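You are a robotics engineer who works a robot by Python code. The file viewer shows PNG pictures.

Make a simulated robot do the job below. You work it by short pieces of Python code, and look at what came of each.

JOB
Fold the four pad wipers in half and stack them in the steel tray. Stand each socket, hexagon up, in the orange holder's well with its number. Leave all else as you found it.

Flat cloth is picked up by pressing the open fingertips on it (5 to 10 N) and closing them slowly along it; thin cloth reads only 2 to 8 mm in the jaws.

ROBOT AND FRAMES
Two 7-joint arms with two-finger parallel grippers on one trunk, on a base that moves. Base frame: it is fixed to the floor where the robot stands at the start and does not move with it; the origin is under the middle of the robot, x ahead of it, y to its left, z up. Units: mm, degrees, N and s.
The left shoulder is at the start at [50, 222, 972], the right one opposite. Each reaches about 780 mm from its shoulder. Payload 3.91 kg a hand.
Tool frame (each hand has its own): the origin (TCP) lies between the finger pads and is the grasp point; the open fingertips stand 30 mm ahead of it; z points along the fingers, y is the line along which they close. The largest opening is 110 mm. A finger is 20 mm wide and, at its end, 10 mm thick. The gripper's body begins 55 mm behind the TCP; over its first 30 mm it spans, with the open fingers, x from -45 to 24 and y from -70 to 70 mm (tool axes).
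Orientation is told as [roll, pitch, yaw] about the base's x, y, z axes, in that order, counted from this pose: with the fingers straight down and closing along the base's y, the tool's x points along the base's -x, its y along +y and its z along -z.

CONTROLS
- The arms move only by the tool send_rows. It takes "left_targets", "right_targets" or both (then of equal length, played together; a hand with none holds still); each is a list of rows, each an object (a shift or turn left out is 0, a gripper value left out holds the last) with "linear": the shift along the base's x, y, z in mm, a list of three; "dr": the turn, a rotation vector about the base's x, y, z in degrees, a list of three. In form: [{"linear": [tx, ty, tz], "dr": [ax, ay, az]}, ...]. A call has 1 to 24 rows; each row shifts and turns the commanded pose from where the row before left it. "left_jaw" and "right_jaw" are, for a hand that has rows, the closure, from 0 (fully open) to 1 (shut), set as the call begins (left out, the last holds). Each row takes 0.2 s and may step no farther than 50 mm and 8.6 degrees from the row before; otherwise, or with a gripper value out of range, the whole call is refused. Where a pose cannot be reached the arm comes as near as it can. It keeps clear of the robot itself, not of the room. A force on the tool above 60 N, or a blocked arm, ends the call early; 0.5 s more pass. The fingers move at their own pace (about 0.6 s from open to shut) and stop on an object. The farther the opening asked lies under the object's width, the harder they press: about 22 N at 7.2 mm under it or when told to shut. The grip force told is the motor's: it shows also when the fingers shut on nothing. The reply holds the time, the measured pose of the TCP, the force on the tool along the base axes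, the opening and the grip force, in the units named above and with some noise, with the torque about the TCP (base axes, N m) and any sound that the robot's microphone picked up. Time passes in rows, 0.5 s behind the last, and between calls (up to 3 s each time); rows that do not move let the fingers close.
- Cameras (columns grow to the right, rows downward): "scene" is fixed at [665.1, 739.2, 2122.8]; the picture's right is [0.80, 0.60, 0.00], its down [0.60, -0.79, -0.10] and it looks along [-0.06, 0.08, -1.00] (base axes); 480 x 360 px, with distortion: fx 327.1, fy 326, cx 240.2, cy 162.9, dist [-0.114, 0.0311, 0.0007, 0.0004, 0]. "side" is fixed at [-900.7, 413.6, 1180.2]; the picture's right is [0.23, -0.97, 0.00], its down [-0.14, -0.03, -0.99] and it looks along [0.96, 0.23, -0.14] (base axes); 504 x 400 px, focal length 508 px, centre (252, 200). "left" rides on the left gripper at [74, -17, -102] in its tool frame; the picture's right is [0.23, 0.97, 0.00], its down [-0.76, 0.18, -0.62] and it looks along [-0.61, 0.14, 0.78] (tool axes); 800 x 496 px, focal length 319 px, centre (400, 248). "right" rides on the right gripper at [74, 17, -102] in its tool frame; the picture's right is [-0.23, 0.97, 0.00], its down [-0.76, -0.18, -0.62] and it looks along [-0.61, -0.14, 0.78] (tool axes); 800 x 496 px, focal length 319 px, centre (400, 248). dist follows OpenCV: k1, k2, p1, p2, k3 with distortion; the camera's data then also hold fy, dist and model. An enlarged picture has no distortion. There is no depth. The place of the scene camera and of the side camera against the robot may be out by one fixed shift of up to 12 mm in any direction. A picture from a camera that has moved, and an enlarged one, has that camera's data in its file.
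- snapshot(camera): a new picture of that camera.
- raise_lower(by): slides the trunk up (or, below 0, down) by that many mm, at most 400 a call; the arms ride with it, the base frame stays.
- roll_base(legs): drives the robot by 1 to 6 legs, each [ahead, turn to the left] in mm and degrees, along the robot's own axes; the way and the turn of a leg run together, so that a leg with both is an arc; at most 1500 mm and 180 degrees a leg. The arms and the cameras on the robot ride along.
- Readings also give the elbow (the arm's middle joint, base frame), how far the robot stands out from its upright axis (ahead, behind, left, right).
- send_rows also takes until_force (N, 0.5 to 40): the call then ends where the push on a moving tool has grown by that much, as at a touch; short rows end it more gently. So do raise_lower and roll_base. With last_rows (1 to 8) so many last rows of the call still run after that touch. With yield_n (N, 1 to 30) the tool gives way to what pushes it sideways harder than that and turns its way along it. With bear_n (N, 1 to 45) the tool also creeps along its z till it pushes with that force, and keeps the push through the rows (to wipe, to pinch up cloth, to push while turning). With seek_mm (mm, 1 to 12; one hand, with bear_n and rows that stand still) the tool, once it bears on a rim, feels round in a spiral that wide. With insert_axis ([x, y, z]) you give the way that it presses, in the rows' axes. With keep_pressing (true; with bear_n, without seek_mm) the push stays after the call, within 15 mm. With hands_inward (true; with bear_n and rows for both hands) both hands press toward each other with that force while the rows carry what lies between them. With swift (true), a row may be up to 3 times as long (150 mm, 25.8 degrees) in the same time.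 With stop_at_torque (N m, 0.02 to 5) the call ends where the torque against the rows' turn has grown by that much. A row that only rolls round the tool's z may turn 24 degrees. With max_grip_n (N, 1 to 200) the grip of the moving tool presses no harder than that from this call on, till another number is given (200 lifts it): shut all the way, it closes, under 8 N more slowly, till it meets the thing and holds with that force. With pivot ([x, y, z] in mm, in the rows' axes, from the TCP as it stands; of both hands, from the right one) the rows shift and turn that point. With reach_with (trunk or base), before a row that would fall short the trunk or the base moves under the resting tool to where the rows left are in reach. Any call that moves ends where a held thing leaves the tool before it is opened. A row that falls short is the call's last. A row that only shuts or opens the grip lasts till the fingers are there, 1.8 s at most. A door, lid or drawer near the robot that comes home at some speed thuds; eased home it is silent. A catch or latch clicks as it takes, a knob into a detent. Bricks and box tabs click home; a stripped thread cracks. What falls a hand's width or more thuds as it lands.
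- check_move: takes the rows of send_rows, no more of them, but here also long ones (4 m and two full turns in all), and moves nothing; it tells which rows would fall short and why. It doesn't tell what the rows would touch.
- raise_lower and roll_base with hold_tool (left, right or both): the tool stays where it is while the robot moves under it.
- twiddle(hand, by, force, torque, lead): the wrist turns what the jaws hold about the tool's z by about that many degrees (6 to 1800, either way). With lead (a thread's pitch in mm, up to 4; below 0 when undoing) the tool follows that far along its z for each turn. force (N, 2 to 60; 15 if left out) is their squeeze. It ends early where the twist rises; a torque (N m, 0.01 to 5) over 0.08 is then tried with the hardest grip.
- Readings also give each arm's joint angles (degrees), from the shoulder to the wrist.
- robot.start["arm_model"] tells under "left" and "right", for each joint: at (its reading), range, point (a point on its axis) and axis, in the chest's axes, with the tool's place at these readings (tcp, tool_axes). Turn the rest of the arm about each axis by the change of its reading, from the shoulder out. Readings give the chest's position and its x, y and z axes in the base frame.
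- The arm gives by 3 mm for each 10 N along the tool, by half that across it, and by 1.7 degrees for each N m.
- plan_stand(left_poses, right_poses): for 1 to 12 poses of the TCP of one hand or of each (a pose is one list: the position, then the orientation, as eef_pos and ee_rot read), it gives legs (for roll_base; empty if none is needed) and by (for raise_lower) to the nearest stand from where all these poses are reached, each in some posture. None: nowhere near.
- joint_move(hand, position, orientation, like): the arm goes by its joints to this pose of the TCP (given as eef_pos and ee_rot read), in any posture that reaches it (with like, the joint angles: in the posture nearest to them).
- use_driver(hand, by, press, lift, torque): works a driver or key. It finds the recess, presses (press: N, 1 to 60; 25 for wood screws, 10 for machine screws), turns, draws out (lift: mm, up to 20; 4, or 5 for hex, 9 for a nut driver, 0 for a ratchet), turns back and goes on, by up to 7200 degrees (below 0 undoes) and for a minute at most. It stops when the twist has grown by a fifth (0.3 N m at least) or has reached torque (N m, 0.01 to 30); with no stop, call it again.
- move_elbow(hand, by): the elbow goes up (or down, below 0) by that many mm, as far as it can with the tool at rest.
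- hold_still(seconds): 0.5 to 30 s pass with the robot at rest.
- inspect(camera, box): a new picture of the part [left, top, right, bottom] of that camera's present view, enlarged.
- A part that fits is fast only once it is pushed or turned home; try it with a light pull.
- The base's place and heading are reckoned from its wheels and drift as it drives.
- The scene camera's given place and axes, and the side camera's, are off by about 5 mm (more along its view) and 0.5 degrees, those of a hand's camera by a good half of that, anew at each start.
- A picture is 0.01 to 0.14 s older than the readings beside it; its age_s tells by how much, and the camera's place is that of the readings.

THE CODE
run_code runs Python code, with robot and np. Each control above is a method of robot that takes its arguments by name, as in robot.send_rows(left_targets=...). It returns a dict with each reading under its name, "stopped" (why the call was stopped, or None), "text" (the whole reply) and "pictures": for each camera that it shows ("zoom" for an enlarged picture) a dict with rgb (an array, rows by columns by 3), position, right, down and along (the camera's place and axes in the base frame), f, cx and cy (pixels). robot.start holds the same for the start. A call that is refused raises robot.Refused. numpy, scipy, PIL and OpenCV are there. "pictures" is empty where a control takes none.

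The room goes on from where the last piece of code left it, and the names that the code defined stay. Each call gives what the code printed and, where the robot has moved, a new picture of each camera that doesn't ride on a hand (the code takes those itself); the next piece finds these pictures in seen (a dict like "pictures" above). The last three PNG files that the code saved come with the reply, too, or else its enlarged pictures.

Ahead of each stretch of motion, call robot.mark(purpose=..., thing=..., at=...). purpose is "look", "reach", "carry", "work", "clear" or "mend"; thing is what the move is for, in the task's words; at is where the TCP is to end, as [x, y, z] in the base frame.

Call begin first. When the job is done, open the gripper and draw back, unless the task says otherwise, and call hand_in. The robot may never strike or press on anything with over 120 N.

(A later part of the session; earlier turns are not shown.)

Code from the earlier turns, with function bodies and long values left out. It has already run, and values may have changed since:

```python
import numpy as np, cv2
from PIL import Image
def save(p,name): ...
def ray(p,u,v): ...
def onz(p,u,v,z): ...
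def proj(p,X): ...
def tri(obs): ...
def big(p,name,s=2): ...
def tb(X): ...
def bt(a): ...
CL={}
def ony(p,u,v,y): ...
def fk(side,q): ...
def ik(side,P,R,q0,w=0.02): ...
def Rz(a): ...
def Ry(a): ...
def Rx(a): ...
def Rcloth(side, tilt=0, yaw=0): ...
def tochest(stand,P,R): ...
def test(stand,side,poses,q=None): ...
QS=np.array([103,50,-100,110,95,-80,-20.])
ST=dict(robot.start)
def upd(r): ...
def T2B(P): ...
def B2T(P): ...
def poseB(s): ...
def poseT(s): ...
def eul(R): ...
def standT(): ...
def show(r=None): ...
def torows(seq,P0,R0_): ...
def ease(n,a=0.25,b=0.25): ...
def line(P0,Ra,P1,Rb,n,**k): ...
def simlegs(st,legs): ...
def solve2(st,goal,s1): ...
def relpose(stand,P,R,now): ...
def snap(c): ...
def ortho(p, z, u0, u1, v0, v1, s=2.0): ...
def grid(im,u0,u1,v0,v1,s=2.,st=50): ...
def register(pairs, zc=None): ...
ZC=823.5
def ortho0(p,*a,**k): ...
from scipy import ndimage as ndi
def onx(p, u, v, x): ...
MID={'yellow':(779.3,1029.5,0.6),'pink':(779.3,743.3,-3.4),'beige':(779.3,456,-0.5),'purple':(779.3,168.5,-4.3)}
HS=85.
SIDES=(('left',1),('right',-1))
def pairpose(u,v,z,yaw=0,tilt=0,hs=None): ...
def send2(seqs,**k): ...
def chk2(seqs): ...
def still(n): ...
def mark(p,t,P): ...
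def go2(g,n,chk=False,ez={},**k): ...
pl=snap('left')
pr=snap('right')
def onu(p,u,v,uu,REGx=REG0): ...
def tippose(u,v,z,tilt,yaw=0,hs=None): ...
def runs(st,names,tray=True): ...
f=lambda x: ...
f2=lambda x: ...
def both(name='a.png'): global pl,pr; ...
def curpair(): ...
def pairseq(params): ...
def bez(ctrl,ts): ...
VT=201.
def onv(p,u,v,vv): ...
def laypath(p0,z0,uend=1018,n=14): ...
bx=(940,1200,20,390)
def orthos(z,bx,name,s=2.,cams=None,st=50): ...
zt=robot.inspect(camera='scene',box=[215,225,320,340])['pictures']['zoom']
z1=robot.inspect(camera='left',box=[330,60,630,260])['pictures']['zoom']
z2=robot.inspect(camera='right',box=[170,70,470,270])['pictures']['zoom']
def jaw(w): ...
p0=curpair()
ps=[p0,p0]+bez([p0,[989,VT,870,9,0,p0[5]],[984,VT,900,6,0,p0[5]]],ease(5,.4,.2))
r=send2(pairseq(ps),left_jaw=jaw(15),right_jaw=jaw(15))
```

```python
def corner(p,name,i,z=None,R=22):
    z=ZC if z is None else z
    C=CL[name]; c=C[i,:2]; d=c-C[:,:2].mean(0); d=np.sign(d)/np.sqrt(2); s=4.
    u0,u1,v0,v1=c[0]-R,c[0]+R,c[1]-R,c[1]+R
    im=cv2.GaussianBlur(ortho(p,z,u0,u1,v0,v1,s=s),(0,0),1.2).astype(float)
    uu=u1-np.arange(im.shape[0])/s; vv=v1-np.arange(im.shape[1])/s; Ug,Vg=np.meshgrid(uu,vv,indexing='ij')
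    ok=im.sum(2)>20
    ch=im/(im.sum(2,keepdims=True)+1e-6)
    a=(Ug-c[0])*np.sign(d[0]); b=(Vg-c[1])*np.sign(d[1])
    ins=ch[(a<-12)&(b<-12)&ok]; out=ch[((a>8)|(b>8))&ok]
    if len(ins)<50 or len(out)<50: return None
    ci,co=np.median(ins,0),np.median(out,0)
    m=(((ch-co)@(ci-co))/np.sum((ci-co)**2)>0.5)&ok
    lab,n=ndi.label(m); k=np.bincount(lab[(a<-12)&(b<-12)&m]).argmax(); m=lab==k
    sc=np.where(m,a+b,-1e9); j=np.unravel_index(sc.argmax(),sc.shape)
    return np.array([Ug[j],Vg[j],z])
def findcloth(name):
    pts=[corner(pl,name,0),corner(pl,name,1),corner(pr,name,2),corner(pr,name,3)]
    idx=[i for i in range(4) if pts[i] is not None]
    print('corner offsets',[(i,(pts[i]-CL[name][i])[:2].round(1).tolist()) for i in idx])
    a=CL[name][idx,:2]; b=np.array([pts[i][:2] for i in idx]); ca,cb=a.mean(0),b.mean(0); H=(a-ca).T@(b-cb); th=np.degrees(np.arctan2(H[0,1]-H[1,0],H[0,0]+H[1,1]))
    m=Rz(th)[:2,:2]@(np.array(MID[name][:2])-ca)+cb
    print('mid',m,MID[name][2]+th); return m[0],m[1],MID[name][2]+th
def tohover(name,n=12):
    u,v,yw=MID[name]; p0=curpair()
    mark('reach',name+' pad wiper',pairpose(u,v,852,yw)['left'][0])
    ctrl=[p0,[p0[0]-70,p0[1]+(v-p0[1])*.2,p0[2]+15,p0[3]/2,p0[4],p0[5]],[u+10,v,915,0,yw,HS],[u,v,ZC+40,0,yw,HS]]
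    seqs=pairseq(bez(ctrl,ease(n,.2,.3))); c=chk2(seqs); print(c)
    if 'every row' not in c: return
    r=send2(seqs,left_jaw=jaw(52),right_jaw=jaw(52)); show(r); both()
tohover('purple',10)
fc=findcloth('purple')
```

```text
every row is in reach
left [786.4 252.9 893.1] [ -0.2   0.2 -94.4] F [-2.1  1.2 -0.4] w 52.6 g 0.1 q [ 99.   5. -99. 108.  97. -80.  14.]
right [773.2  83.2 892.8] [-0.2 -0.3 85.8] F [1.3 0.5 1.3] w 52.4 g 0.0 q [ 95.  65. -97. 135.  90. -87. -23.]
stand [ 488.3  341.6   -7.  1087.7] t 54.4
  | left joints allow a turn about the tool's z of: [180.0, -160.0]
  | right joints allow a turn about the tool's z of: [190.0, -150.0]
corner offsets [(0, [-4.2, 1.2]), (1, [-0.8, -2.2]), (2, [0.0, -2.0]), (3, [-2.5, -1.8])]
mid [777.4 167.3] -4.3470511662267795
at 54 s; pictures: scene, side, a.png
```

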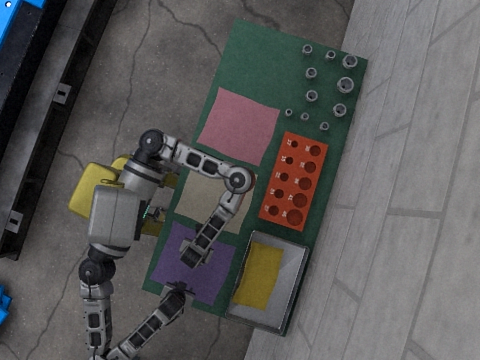

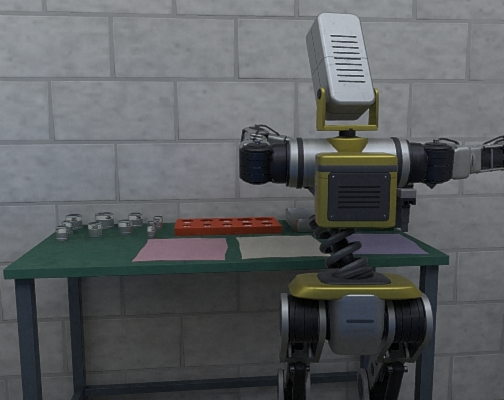

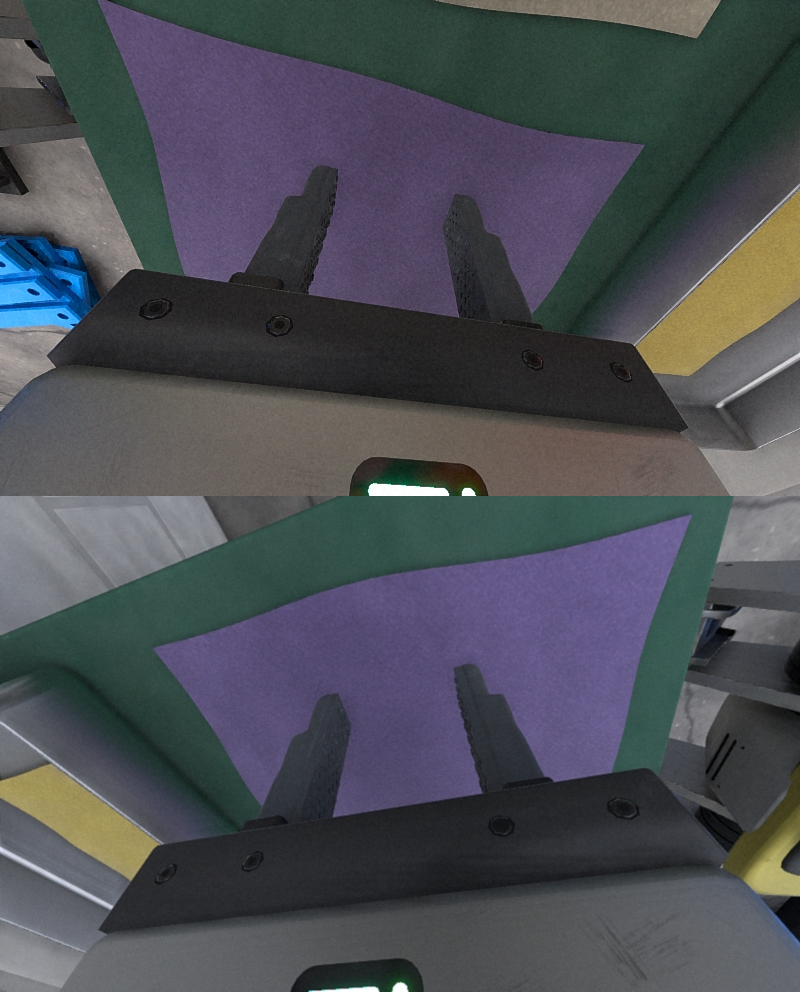

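```python
def pinch(name,fc):
    u,v,yw=fc
    g=pairpose(u,v,ZC+30+4,yw); mark('reach',name+' pad wiper',g['left'][0])
    r=go2(g,4,ez=dict(a=.3,b=.4))
    if r['stopped']: show(r); return False
    r=upd(robot.send_rows(left_targets=still(4),right_targets=still(4),bear_n=7)); show(r)
    mark('work',name+' pad wiper',poseT('left')[0])
    r=upd(robot.send_rows(left_targets=still(4),right_targets=still(4),bear_n=7,left_jaw=1,right_jaw=1,max_grip_n=7.5)); show(r)
    both('b.png')
    return all(1.2<ST[s+'_grip_width']<9 for s,_ in SIDES)
def lift(name,ztip=1025,n=12):
    p0=curpair(); p1=p0.copy(); p1[2]=ztip; p1[3]=0
    mark('work',name+' pad wiper',tippose(*p1[:3],0,p1[4])['left'][0])
    seqs=pairseq(bez([p0,p1],ease(n,.35,.25))); c=chk2(seqs); print(c)
    if 'every row' not in c: return
    r=send2(seqs,left_jaw=1,right_jaw=1,max_grip_n=200); show(r); both()
if pinch('purple',fc): lift('purple')
```

```text
left [783.5 252.3 851.4] [  0.1  -0.2 -94.4] F [-1.8  0.1  9.2] w 52.6 g 0.2 q [  95.    4. -103.  108.   90.  -76.   16.]
right [770.9  82.7 851.3] [ 0.  -0.1 85.8] F [0.6 0.1 9.1] w 52.4 g 0.0 q [  89.   65. -100.  134.   82.  -82.  -23.]
stand [ 488.3  341.6   -7.  1088.1] t 56.6
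  | left joints allow a turn about the tool's z of: [180.0, -150.0]
  | right joints allow a turn about the tool's z of: [190.0, -150.0]
left [784.7 251.7 851.4] [  0.4  -0.4 -94.3] F [-0.3  0.1  6.6] w 2.3 g 11.8 q [  95.    5. -103.  108.   90.  -76.   16.]
right [771.3  83.4 851.3] [ 0.3  0.2 85.8] F [-0.3 -1.3  9. ] w 2.3 g 7.1 q [  89.   64. -100.  134.   82.  -83.  -22.]
stand [ 488.3  341.6   -7.  1087.7] t 62.4
  | left joints allow a turn about the tool's z of: [180.0, -150.0]
  | right joints allow a turn about the tool's z of: [190.0, -150.0]
every row is in reach
left [ 783.5  251.9 1051.9] [ -0.6   0.2 -94.8] F [-1.4 -0.1 -1.5] w 2.3 g 11.7 q [113.   6. -82. 100. 115. -96.  10.]
right [ 771.3   83.3 1052.1] [ 0.   0.  85.1] F [ 1.   1.6 -0.5] w 2.3 g 22.3 q [ 113.   61.  -82.  126.  117. -106.  -22.]
stand [ 488.3  341.6   -7.  1087.6] t 65.3
  | left joints allow a turn about the tool's z of: [180.0, -190.0]
  | right joints allow a turn about the tool's z of: [200.0, -150.0]
at 66 s; pictures: scene, side, b.png, a.png
```

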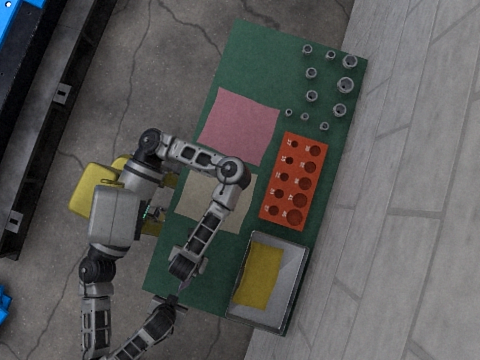

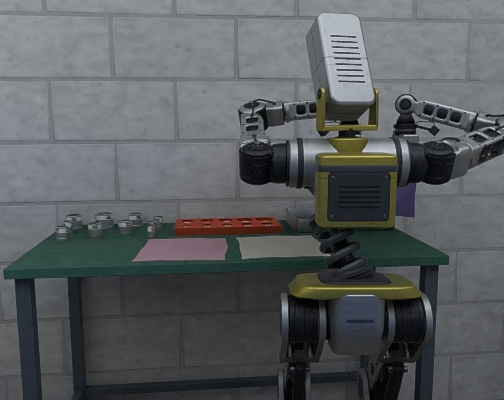

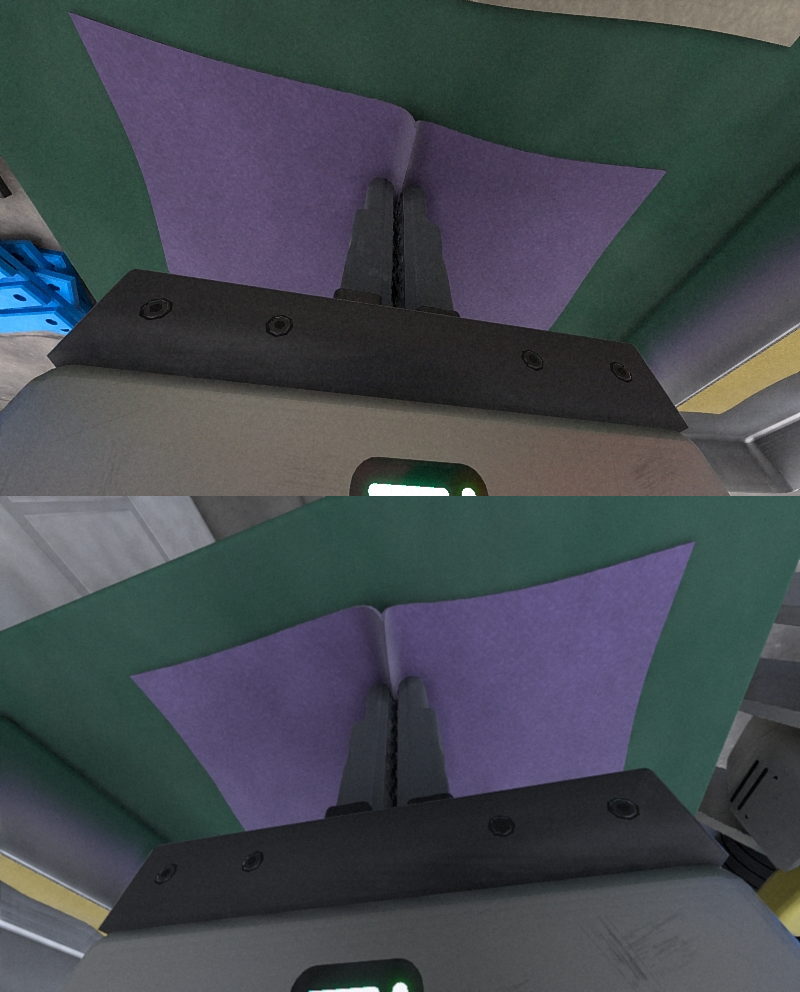

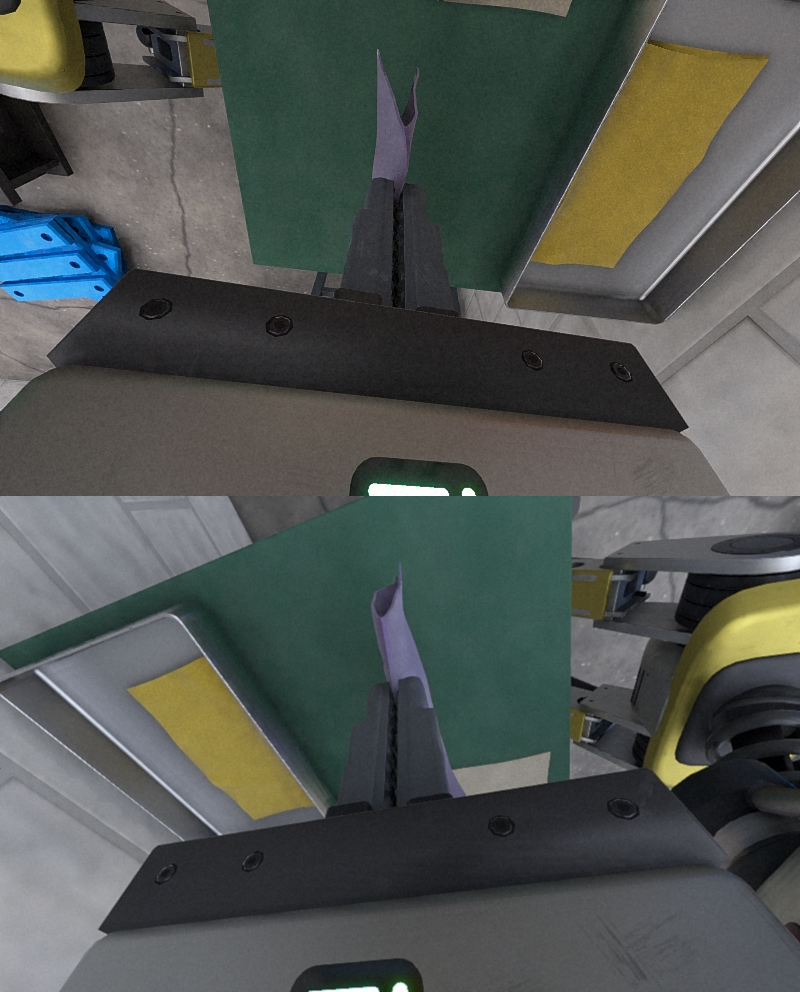

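```python
def carrylay(name,z0,uend=994,uh=1122,n1=14):
    p0=curpair(); hs=p0[5]; print(p0)
    ctrl=[p0,[p0[0]+(uh-p0[0])*.5,p0[1]+(VT-p0[1])*.75,max(p0[2],1025)+8,8,p0[4]/3,hs],[uh-8,VT,1035,18,0,hs],[uh,VT,z0+142,19,0,hs]]
    ps=bez(ctrl,ease(n1,.25,.4)); print(np.array(ps)[:,:3].round(0).tolist())
    seqs=pairseq(ps); c=chk2(seqs); print(c)
    if 'every row' not in c: return False
    mark('carry',name+' pad wiper',tippose(uend,VT,z0+15,10)['left'][0])
    r=send2(seqs); show(r)
    if r['stopped']: return False
    both('c.png')
    p0=curpair()
    ctrl=[p0,[uh-24,VT,z0+120,19,0,hs],[uh-72,VT,z0+80,17,0,hs],[uend,VT,z0+15,10,0,hs]]
    r=send2(pairseq(bez(ctrl,ease(14,.2,.3)))); show(r)
    lookfold(z0)
    return True
def lookfold(z0):
    both('b.png')
    z1=robot.inspect(camera='left',box=[330,40,630,240])['pictures']['zoom']
    z2=robot.inspect(camera='right',box=[170,50,470,250])['pictures']['zoom']
    Image.fromarray(np.vstack([z1['rgb'],z2['rgb']]).astype(np.uint8)).save('b.png')
    orthos(z0+2,(940,1200,20,390),'a.png')
carrylay('purple',829)
```

```text
[ 777.1  167.8 1022.    -0.6   -4.1   84.5]
[[785.0, 169.0, 1023.0], [808.0, 172.0, 1024.0], [846.0, 177.0, 1026.0], [898.0, 183.0, 1028.0], [946.0, 188.0, 1028.0], [991.0, 192.0, 1026.0], [1031.0, 195.0, 1022.0], [1065.0, 198.0, 1016.0], [1091.0, 199.0, 1006.0], [1107.0, 200.0, 996.0], [1116.0, 201.0, 987.0], [1120.0, 201.0, 979.0], [1122.0, 201.0, 974.0], [1122.0, 201.0, 971.0]]
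every row is in reach
Traceback (most recent call last):
  File "code32", line 23, in <module>
    carrylay('purple',829)
    ~~~~~~~~^^^^^^^^^^^^^^
  File "code32", line 9, in carrylay
    r=send2(seqs); show(r)
  File "code17", line 10, in send2
    return upd(robot.send_rows(**kw,**k))
               ~~~~~~~~~~~~~~~^^^^^^^^^^
Refused: row 4 steps farther than a row can; nothing moved
at 66 s; pictures: scene, side
```

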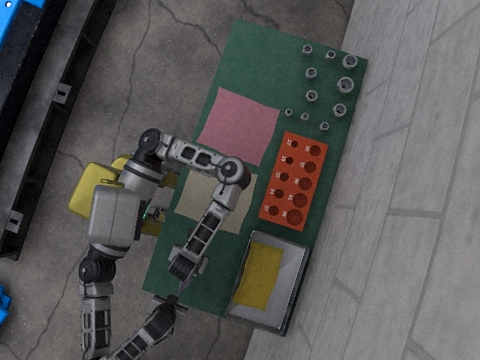

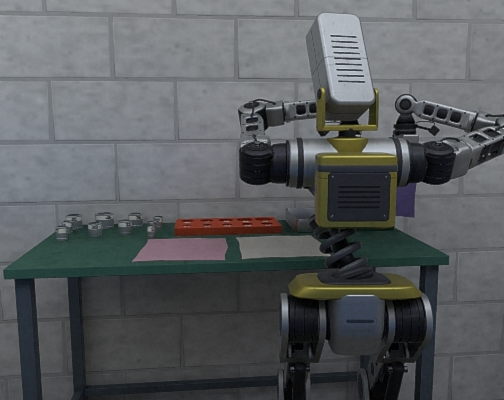

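```python
_bez=bez
def bez(ctrl,ts):
    tt=np.linspace(0,1,201); c=np.array(_bez(ctrl,tt)); d=np.diff(c,axis=0)
    w=np.ones(c.shape[1]); w[3:5]=2.5
    s=np.r_[0,np.cumsum(np.linalg.norm(d*w,axis=1)+1e-9)]; s/=s[-1]
    return _bez(ctrl,np.interp(ts,s,tt))
carrylay('purple',829,n1=16)
```

```text
[ 777.1  167.8 1022.    -0.6   -4.1   84.5]
[[782.0, 168.0, 1022.0], [795.0, 170.0, 1023.0], [815.0, 173.0, 1024.0], [845.0, 177.0, 1026.0], [878.0, 181.0, 1027.0], [912.0, 184.0, 1028.0], [945.0, 188.0, 1028.0], [979.0, 191.0, 1027.0], [1012.0, 194.0, 1025.0], [1045.0, 196.0, 1020.0], [1073.0, 198.0, 1013.0], [1095.0, 200.0, 1004.0], [1110.0, 201.0, 994.0], [1118.0, 201.0, 983.0], [1121.0, 201.0, 976.0], [1122.0, 201.0, 971.0]]
every row is in reach
left [1113.1  285.7  999.2] [ 18.9   0.  -89.9] F [-1.6 -1.3  0.2] w 2.3 g 11.4 q [102.  -2. -94.  41.  87. -83. -40.]
right [1111.9  115.6  998.9] [-19.   -0.2  90.3] F [0.6 1.4 0.1] w 2.2 g 22.6 q [ 99.  18. -88.  51.  86. -82. -64.]
stand [ 488.4  341.7   -7.  1088.5] t 70.0
  | left joints allow a turn about the tool's z of: [130.0, -210.0]
  | right joints allow a turn about the tool's z of: [230.0, -100.0]
left [987.7 285.4 873.2] [ 10.3   0.3 -89.8] F [-0.5 -0.5  0.6] w 2.3 g 11.5 q [  95.   11. -101.   80.   86.  -78.  -12.]
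right [989.  116.7 873.6] [-10.3   0.3  89.9] F [0.2 1.9 1.3] w 2.2 g 21.7 q [ 91.  36. -96.  90.  83. -78. -42.]
stand [ 488.3  341.6   -7.  1086.2] t 73.8
  | left joints allow a turn about the tool's z of: [160.0, -180.0]
  | right joints allow a turn about the tool's z of: [210.0, -130.0]
at 74 s; pictures: scene, side, c.png, b.png, a.png
```

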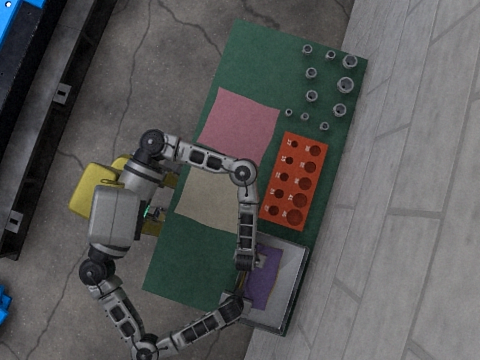

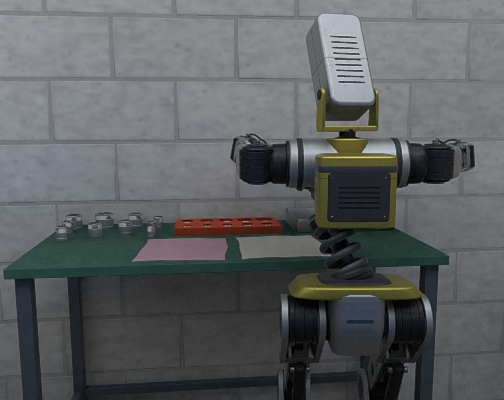

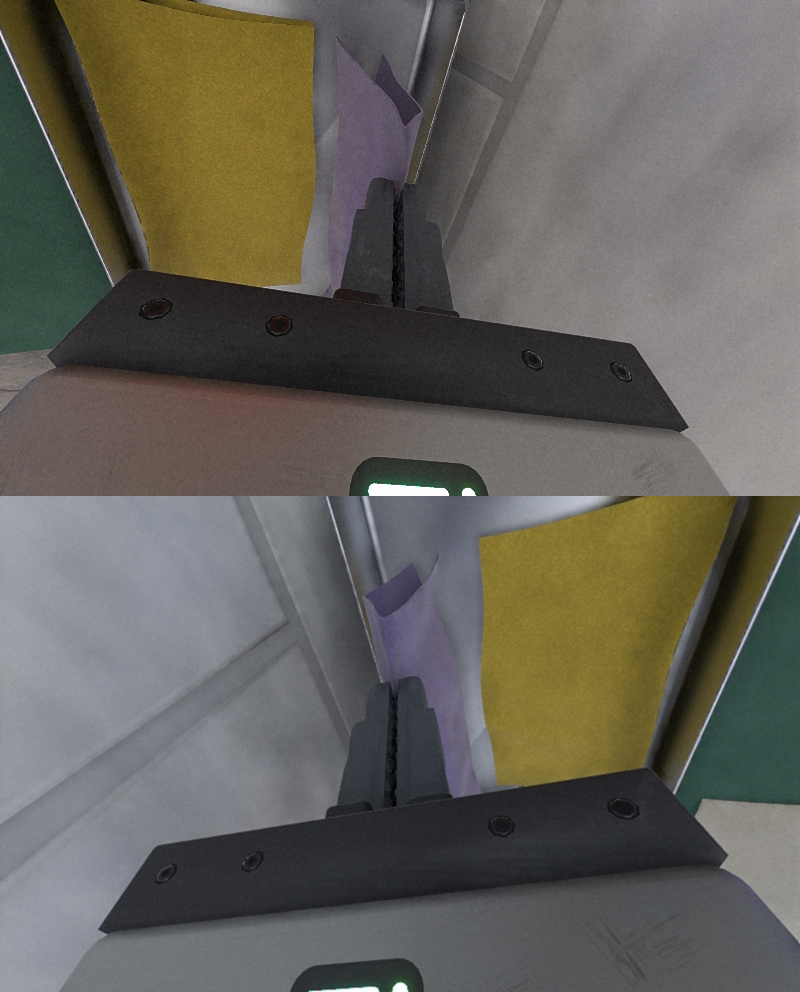

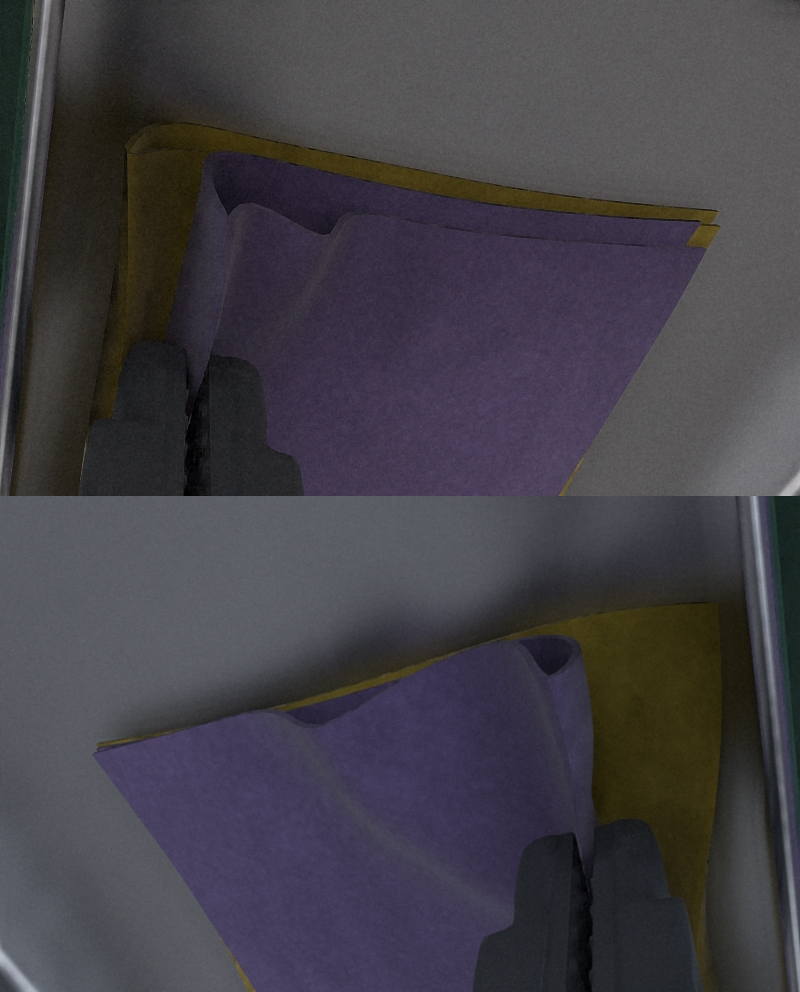

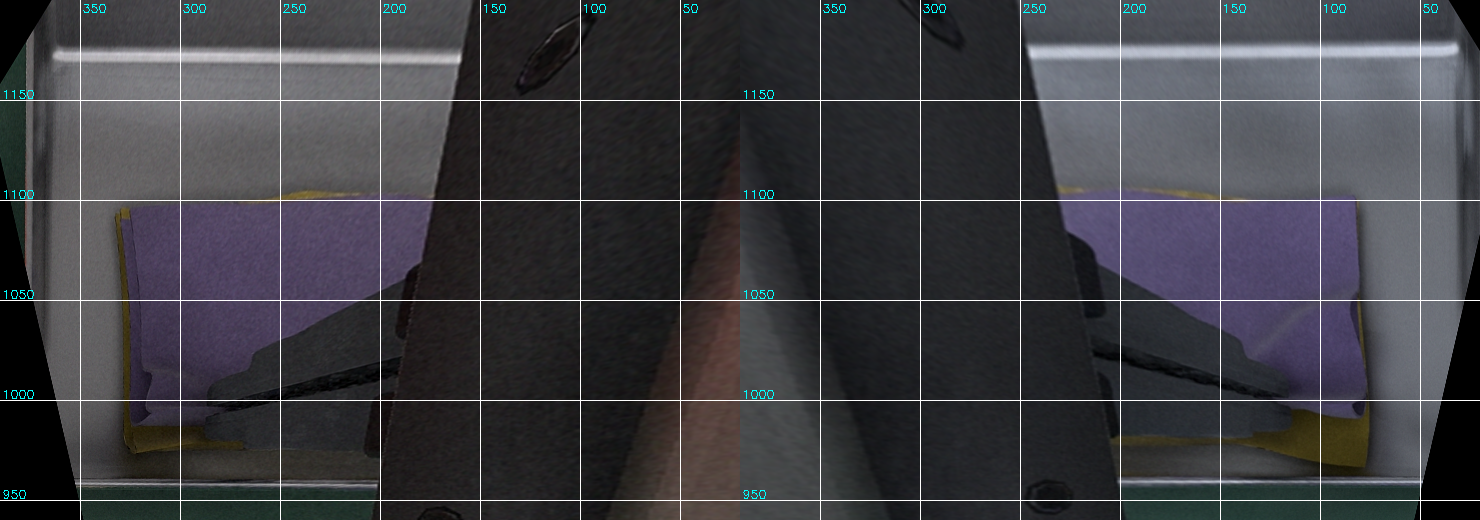

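```python
def release(name):
    p0=curpair()
    mark('clear',name+' pad wiper',tippose(p0[0]-8,VT,905,6)['left'][0])
    ps=[p0,p0]+bez([p0,[p0[0]-3,VT,875,9,0,p0[5]],[p0[0]-8,VT,905,6,0,p0[5]]],ease(5,.4,.2))
    r=send2(pairseq(ps),left_jaw=jaw(15),right_jaw=jaw(15)); show(r); both('b.png')
    orthos(832,(940,1200,20,390),'c.png')
    return not r['stopped']
if release('purple'):
    tohover('beige',13)
    fc=findcloth('beige')
```

```text
left [982.8 284.7 935.2] [  6.2  -0.5 -89.8] F [-1.7  0.9 -0.7] w 15.5 g 0.1 q [ 99.  11. -95.  78.  93. -86. -16.]
right [981.6 116.6 935.4] [-6.1 -0.2 90.1] F [0.  2.3 0. ] w 15.1 g 0.0 q [ 96.  36. -91.  87.  90. -88. -45.]
stand [ 488.3  341.6   -7.  1086.2] t 75.7
  | left joints allow a turn about the tool's z of: [150.0, -190.0]
  | right joints allow a turn about the tool's z of: [210.0, -120.0]
left hand would fall short: row 13 (row 13: joint 4 at its end (1 is at the shoulder); short by 6.0 mm and 0.0 degrees; the last pose is in reach with the trunk moved by -50.0 mm; with reach_with the robot looks for a place from which the rows are in reach)
corner offsets [(2, [-11.5, 0.2])]
mid [767.8 456.2] -0.5
at 76 s; pictures: scene, side, b.png, c.png
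```

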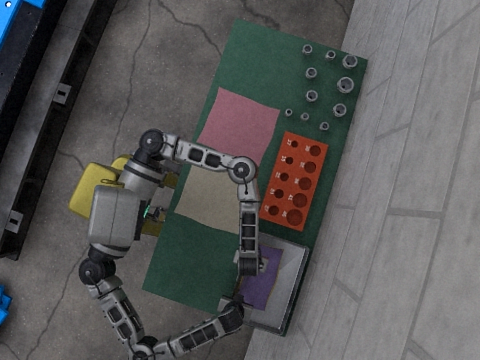

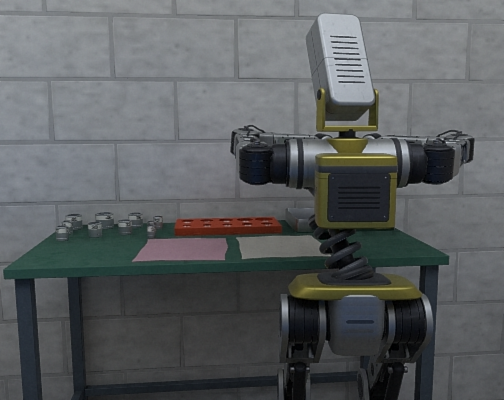

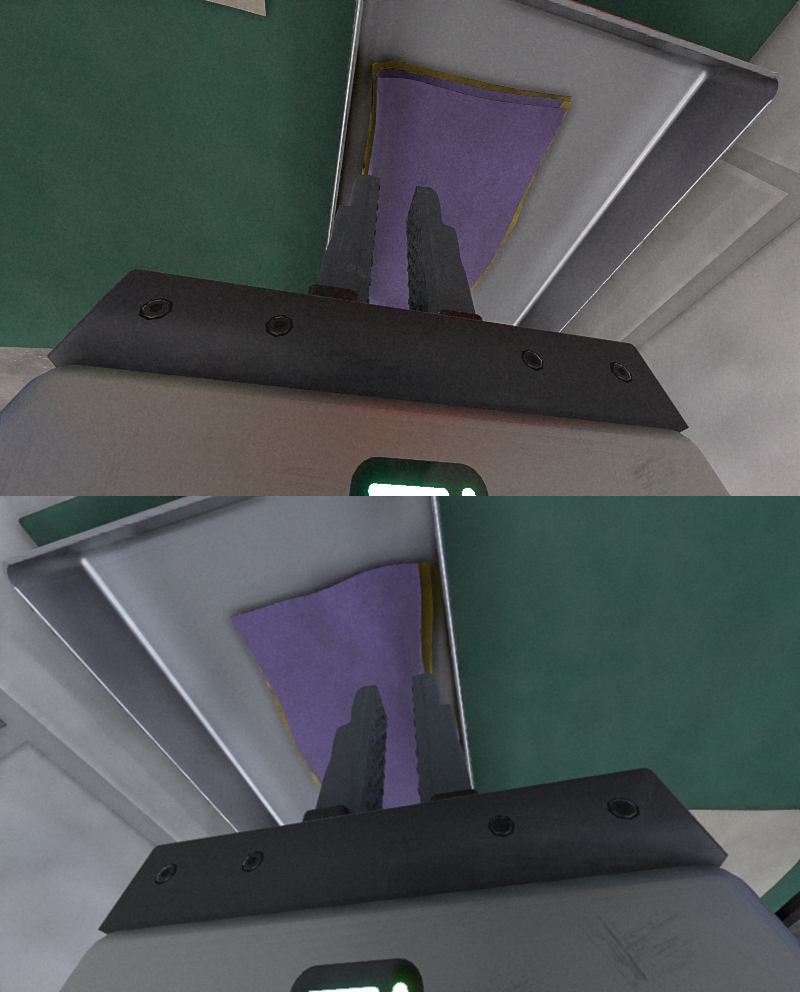

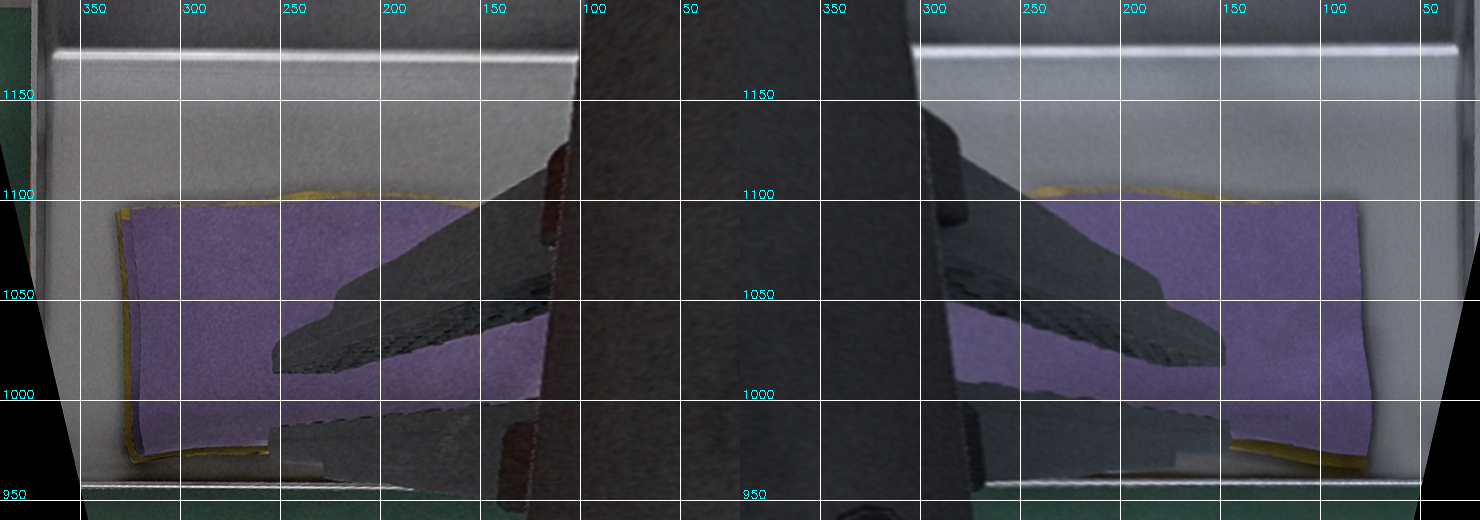

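```python
st=standT(); st2=(st[0],st[1],st[2],st[3]+55)
u,v,y=MID['beige']
for side,_ in SIDES:
    test(st2,side,[tippose(u+25,v,900,0,y)[side],tippose(u,v,855,0,y)[side],tippose(u,v,821,0,y)[side],tippose(u,v,870,0,y)[side],tippose(u+12,v,920,0,y)[side],tippose(u+25,v,1025,0,y)[side],tippose(1091,VT,1006,17)[side],tippose(1122,VT,974,19)[side],tippose(994,VT,847,10)[side]],np.array(ST[side+'_joint angles']))
u,v,y=MID['pink']
for h in (22,28):
  for side,_ in SIDES:
    test((st[0],st[1],h,st2[3]),side,[tippose(u,v,900,0,y)[side],tippose(u,v,821,0,y)[side],tippose(u,v,1025,0,y)[side]],QS)
```

```text
left [805. 541. 930.] err 0.0 [  96.   71. -102.  139.   87.  -84.  -15.] elbow z 1149
left [780. 541. 885.] err 0.0 [  89.   71. -107.  143.   75.  -79.  -10.] elbow z 1134
left [780. 541. 851.] err 0.0 [  84.   69. -111.  140.   68.  -75.  -10.] elbow z 1122
left [780. 541. 900.] err 0.0 [  91.   72. -106.  144.   79.  -81.  -11.] elbow z 1138
left [792. 541. 950.] err 0.0 [ 99.  72. -99. 142.  91. -87. -13.] elbow z 1154
left [ 805.  541. 1055.] err 0.0 [ 112.   69.  -89.  135.  111. -100.  -15.] elbow z 1190
left [1082.2  286.  1034.7] err 0.0 [103.   3. -99.  54.  91. -82. -32.] elbow z 1205
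left [1112.2  286.  1002.4] err 0.0 [  99.   -0. -101.   45.   89.  -77.  -37.] elbow z 1183
left [988.8 286.  876.5] err 0.0 [  91.    9. -106.   78.   84.  -72.  -12.] elbow z 1140
right [803.6 371.  930. ] err 0.0 [ 90.   3. -94. 105.  89. -86.   5.] elbow z 1140
right [778.6 371.  885. ] err 0.0 [ 86.   2. -99. 108.  83. -83.  10.] elbow z 1115
right [778.6 371.  851. ] err 0.0 [  82.    2. -103.  106.   79.  -80.   10.] elbow z 1097
right [778.6 371.  900. ] err 0.0 [ 87.   2. -97. 109.  85. -84.  10.] elbow z 1123
right [790.6 371.  950. ] err 0.0 [ 92.   3. -92. 107.  91. -88.   8.] elbow z 1149
right [ 803.6  371.  1055. ] err 0.0 [101.   3. -80. 101. 103. -98.   4.] elbow z 1202
right [1082.2  116.  1034.7] err 0.0 [ 98.  24. -90.  63.  86. -82. -58.] elbow z 1181
right [1112.2  116.  1002.4] err 0.0 [ 95.  19. -91.  53.  84. -77. -62.] elbow z 1164
right [988.8 116.  876.5] err 0.0 [ 85.  35. -97.  87.  79. -73. -43.] elbow z 1116
left [784.3 828.2 930. ] err 0.0 [  98.   62. -105.   95.   93.  -82.  -83.] elbow z 1158
left [784.3 828.2 851. ] err 0.0 [  89.   60. -108.   92.   89.  -71.  -83.] elbow z 1133
left [ 784.3  828.2 1055. ] err 0.0 [111.  60. -99.  92. 100. -99. -84.] elbow z 1196
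right [774.3 658.4 930. ] err 0.0 [  94.  -22. -100.   60.   99.  -82.   16.] elbow z 1155
right [774.3 658.4 851. ] err 0.0 [  81.  -23. -101.   55.   87.  -79.   15.] elbow z 1095
right [ 774.3  658.4 1055. ] err 0.0 [103. -23. -83.  55.  98. -98.  14.] elbow z 1201
left [784.3 828.2 930. ] err 0.0 [  97.   52. -103.   89.   94.  -82.  -85.] elbow z 1160
left [784.3 828.2 851. ] err 0.0 [  88.   50. -106.   86.   90.  -72.  -85.] elbow z 1129
left [ 784.3  828.2 1055. ] err 0.0 [109.  50. -98.  86. 101. -97. -86.] elbow z 1205
right [774.3 658.4 930. ] err 0.0 [  95.  -14. -100.   68.   98.  -81.   22.] elbow z 1160
right [774.3 658.4 851. ] err 0.0 [  86.  -16. -106.   64.   93.  -75.   21.] elbow z 1117
right [ 774.3  658.4 1055. ] err 0.0 [106. -14. -90.  64. 106. -94.  19.] elbow z 1222
at 76 s; pictures: none, as the robot has not moved
```

```python
u,v,yw=MID['beige']
mark('reach','beige pad wiper',pairpose(u,v,852,yw)['left'][0])
r=upd(robot.raise_lower(by=80))
p0=curpair()
ctrl=[p0,[p0[0]-70,p0[1]+110,p0[2],3,p0[4],p0[5]],[u+35,v,930,0,yw,HS],[u,v,ZC+32,0,yw,HS]]
seqs=pairseq(bez(ctrl,ease(13,.2,.3))); c=chk2(seqs); print(c)
if 'every row' in c:
    r=send2(seqs,left_jaw=jaw(52),right_jaw=jaw(52)); show(r); both(); fc=findcloth('beige')
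```

```text
every row is in reach
left [779.7 541.2 886.1] [ -0.2   0.2 -90.6] F [-1.9 -0.3  0.3] w 52.4 g 0.0 q [  86.   70. -111.  141.   70.  -76.  -10.]
right [778.3 370.7 886. ] [ 0.2 -0.1 89.5] F [0.5 2.  1.1] w 52.2 g 0.0 q [  84.    2. -103.  107.   80.  -80.   10.]
stand [ 488.3  341.6   -7.  1167.6] t 80.2
  | left joints allow a turn about the tool's z of: [160.0, -180.0]
  | right joints allow a turn about the tool's z of: [170.0, -180.0]
corner offsets [(0, [-2.0, 2.2]), (1, [1.2, 1.8]), (2, [3.5, -1.0]), (3, [0.8, -1.2])]
mid [780.2 456.5] -0.2479289599791426
at 80 s; pictures: scene, side, a.png
```

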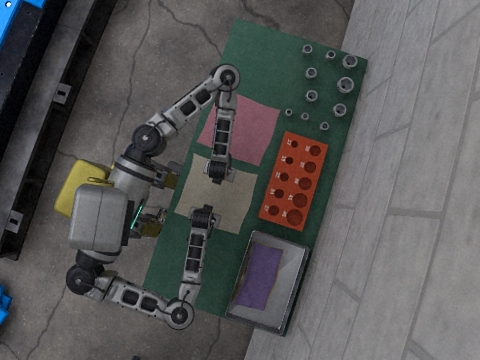

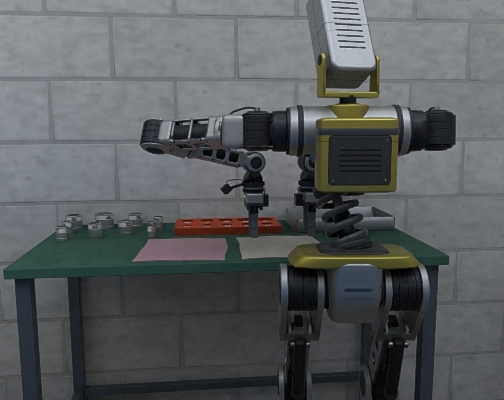

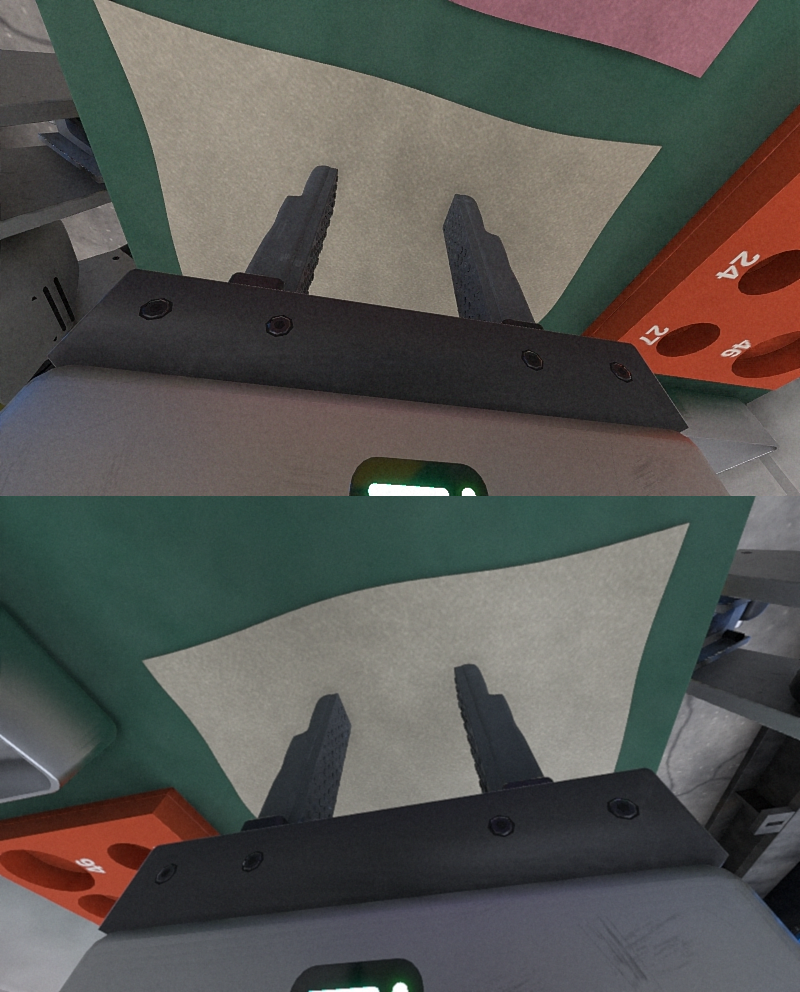

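```python
def lift(name,ztip=1025,n=12,du=0):
    p0=curpair(); p1=p0.copy(); p1[2]=ztip; p1[3]=0; p1[0]+=du; pm=(p0+p1)/2; pm[0]=p0[0]+du*.3
    mark('work',name+' pad wiper',tippose(*p1[:3],0,p1[4])['left'][0])
    seqs=pairseq(bez([p0,pm,p1],ease(n,.35,.25))); c=chk2(seqs); print(c)
    if 'every row' not in c: return
    r=send2(seqs,left_jaw=1,right_jaw=1,max_grip_n=200); show(r); both()
if pinch('beige',fc): lift('beige',du=35)
```

```text
left [781.  541.4 851.4] [  0.1  -0.2 -90.6] F [-4.2  1.4  7.8] w 52.4 g 0.0 q [  81.   68. -114.  137.   63.  -72.   -9.]
right [779.9 371.4 851.4] [ 0.1 -0.1 89.4] F [0.9 0.1 4.5] w 52.0 g 0.0 q [  80.    1. -106.  104.   76.  -77.    9.]
stand [ 488.3  341.6   -7.  1167.8] t 82.5
  | left joints allow a turn about the tool's z of: [170.0, -180.0]
  | right joints allow a turn about the tool's z of: [180.0, -180.0]
left [780.5 540.8 851.4] [  0.3  -0.2 -90.2] F [-0.8 -0.5  5.6] w 2.5 g 7.3 q [  81.   68. -113.  138.   63.  -72.   -9.]
right [779.6 371.7 851.3] [-0.1 -0.2 89.8] F [0.5 1.4 8.2] w 2.5 g 6.7 q [  80.    1. -106.  104.   76.  -77.    9.]
stand [ 488.3  341.6   -7.  1167.6] t 88.4
  | left joints allow a turn about the tool's z of: [170.0, -180.0]
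  | right joints allow a turn about the tool's z of: [180.0, -180.0]
every row is in reach
left [ 816.   540.8 1052.7] [ -0.2   0.  -90.2] F [-1.2  0.8  0.1] w 2.3 g 21.8 q [108.  69. -92. 135. 106. -96. -17.]
right [ 815.4  371.2 1052.5] [-0.2  0.2 89.8] F [ 0.4  0.6 -0.2] w 2.3 g 22.2 q [ 99.   2. -84. 101. 100. -95.   2.]
stand [ 488.3  341.6   -7.  1168.1] t 91.7
  | left joints allow a turn about the tool's z of: [150.0, -190.0]
  | right joints allow a turn about the tool's z of: [200.0, -170.0]
at 92 s; pictures: scene, side, b.png, a.png
```

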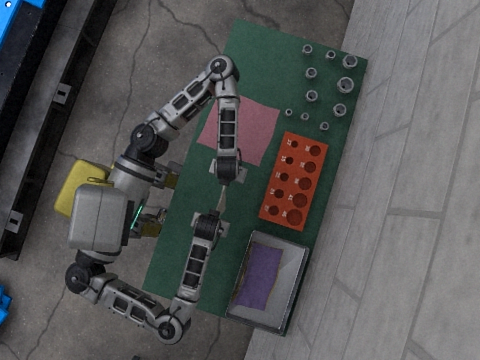

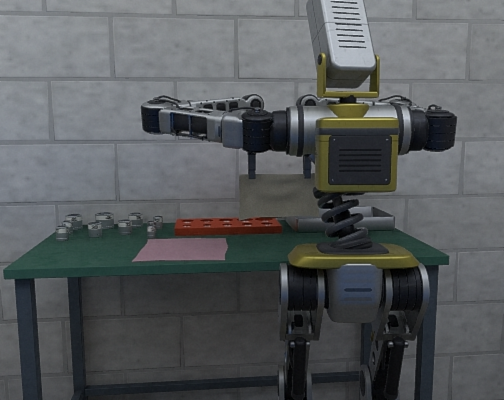

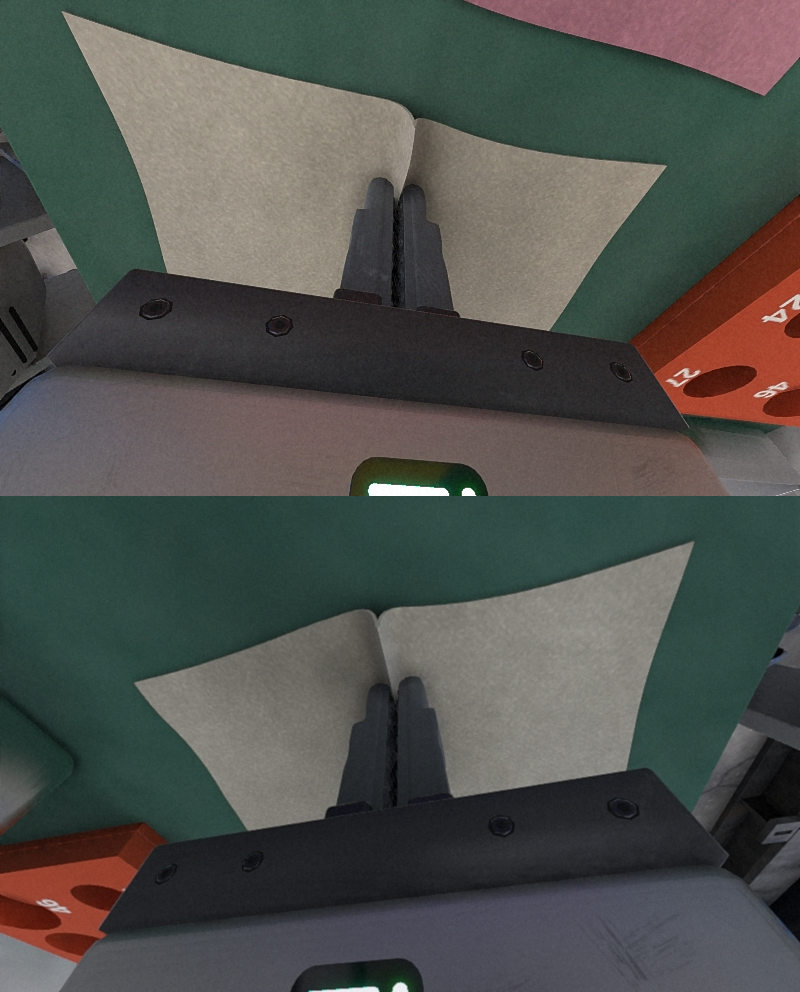

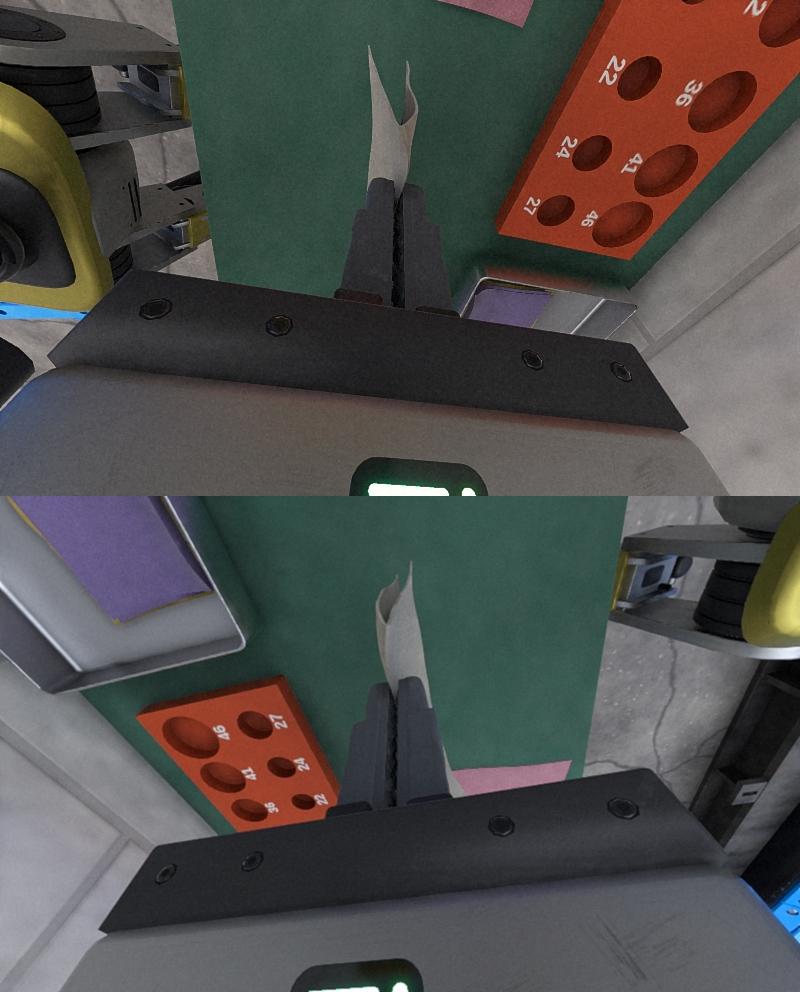

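```python
carrylay('beige',833,uend=994,uh=1124,n1=18)
```

```text
[ 815.6  456.  1022.6   -0.2   -0.2   84.8]
[[819.0, 452.0, 1023.0], [826.0, 443.0, 1023.0], [838.0, 428.0, 1024.0], [856.0, 408.0, 1025.0], [880.0, 383.0, 1026.0], [904.0, 358.0, 1027.0], [929.0, 335.0, 1028.0], [954.0, 312.0, 1028.0], [981.0, 290.0, 1028.0], [1008.0, 269.0, 1027.0], [1036.0, 249.0, 1024.0], [1062.0, 232.0, 1020.0], [1084.0, 220.0, 1014.0], [1101.0, 210.0, 1006.0], [1114.0, 205.0, 996.0], [1120.0, 202.0, 987.0], [1123.0, 201.0, 980.0], [1124.0, 201.0, 975.0]]
every row is in reach
left [1114.1  286.1 1003. ] [ 18.9   0.2 -90. ] F [-1.3 -0.8 -0.1] w 2.3 g 22.5 q [ 95.  -0. -98.  45.  83. -77. -36.]
right [1114.1  116.3 1003. ] [-18.6   0.   89.6] F [-0.1  2.8  0.8] w 2.3 g 22.2 q [ 90.  19. -87.  53.  80. -76. -61.]
stand [ 488.3  341.6   -7.  1167.8] t 96.9
  | left joints allow a turn about the tool's z of: [130.0, -210.0]
  | right joints allow a turn about the tool's z of: [230.0, -110.0]
left [988.  286.1 877.9] [ 10.3  -0.1 -90. ] F [-1.8 -0.1  0.4] w 2.3 g 21.3 q [  87.   10. -105.   77.   80.  -71.  -12.]
right [988.2 116.5 878. ] [-10.5   0.2  90.1] F [1.7 2.6 0.6] w 2.3 g 22.0 q [ 80.  35. -95.  87.  75. -72. -42.]
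stand [ 488.3  341.6   -7.  1167.6] t 100.3
  | left joints allow a turn about the tool's z of: [160.0, -190.0]
  | right joints allow a turn about the tool's z of: [220.0, -130.0]
at 100 s; pictures: scene, side, c.png, b.png, a.png
```

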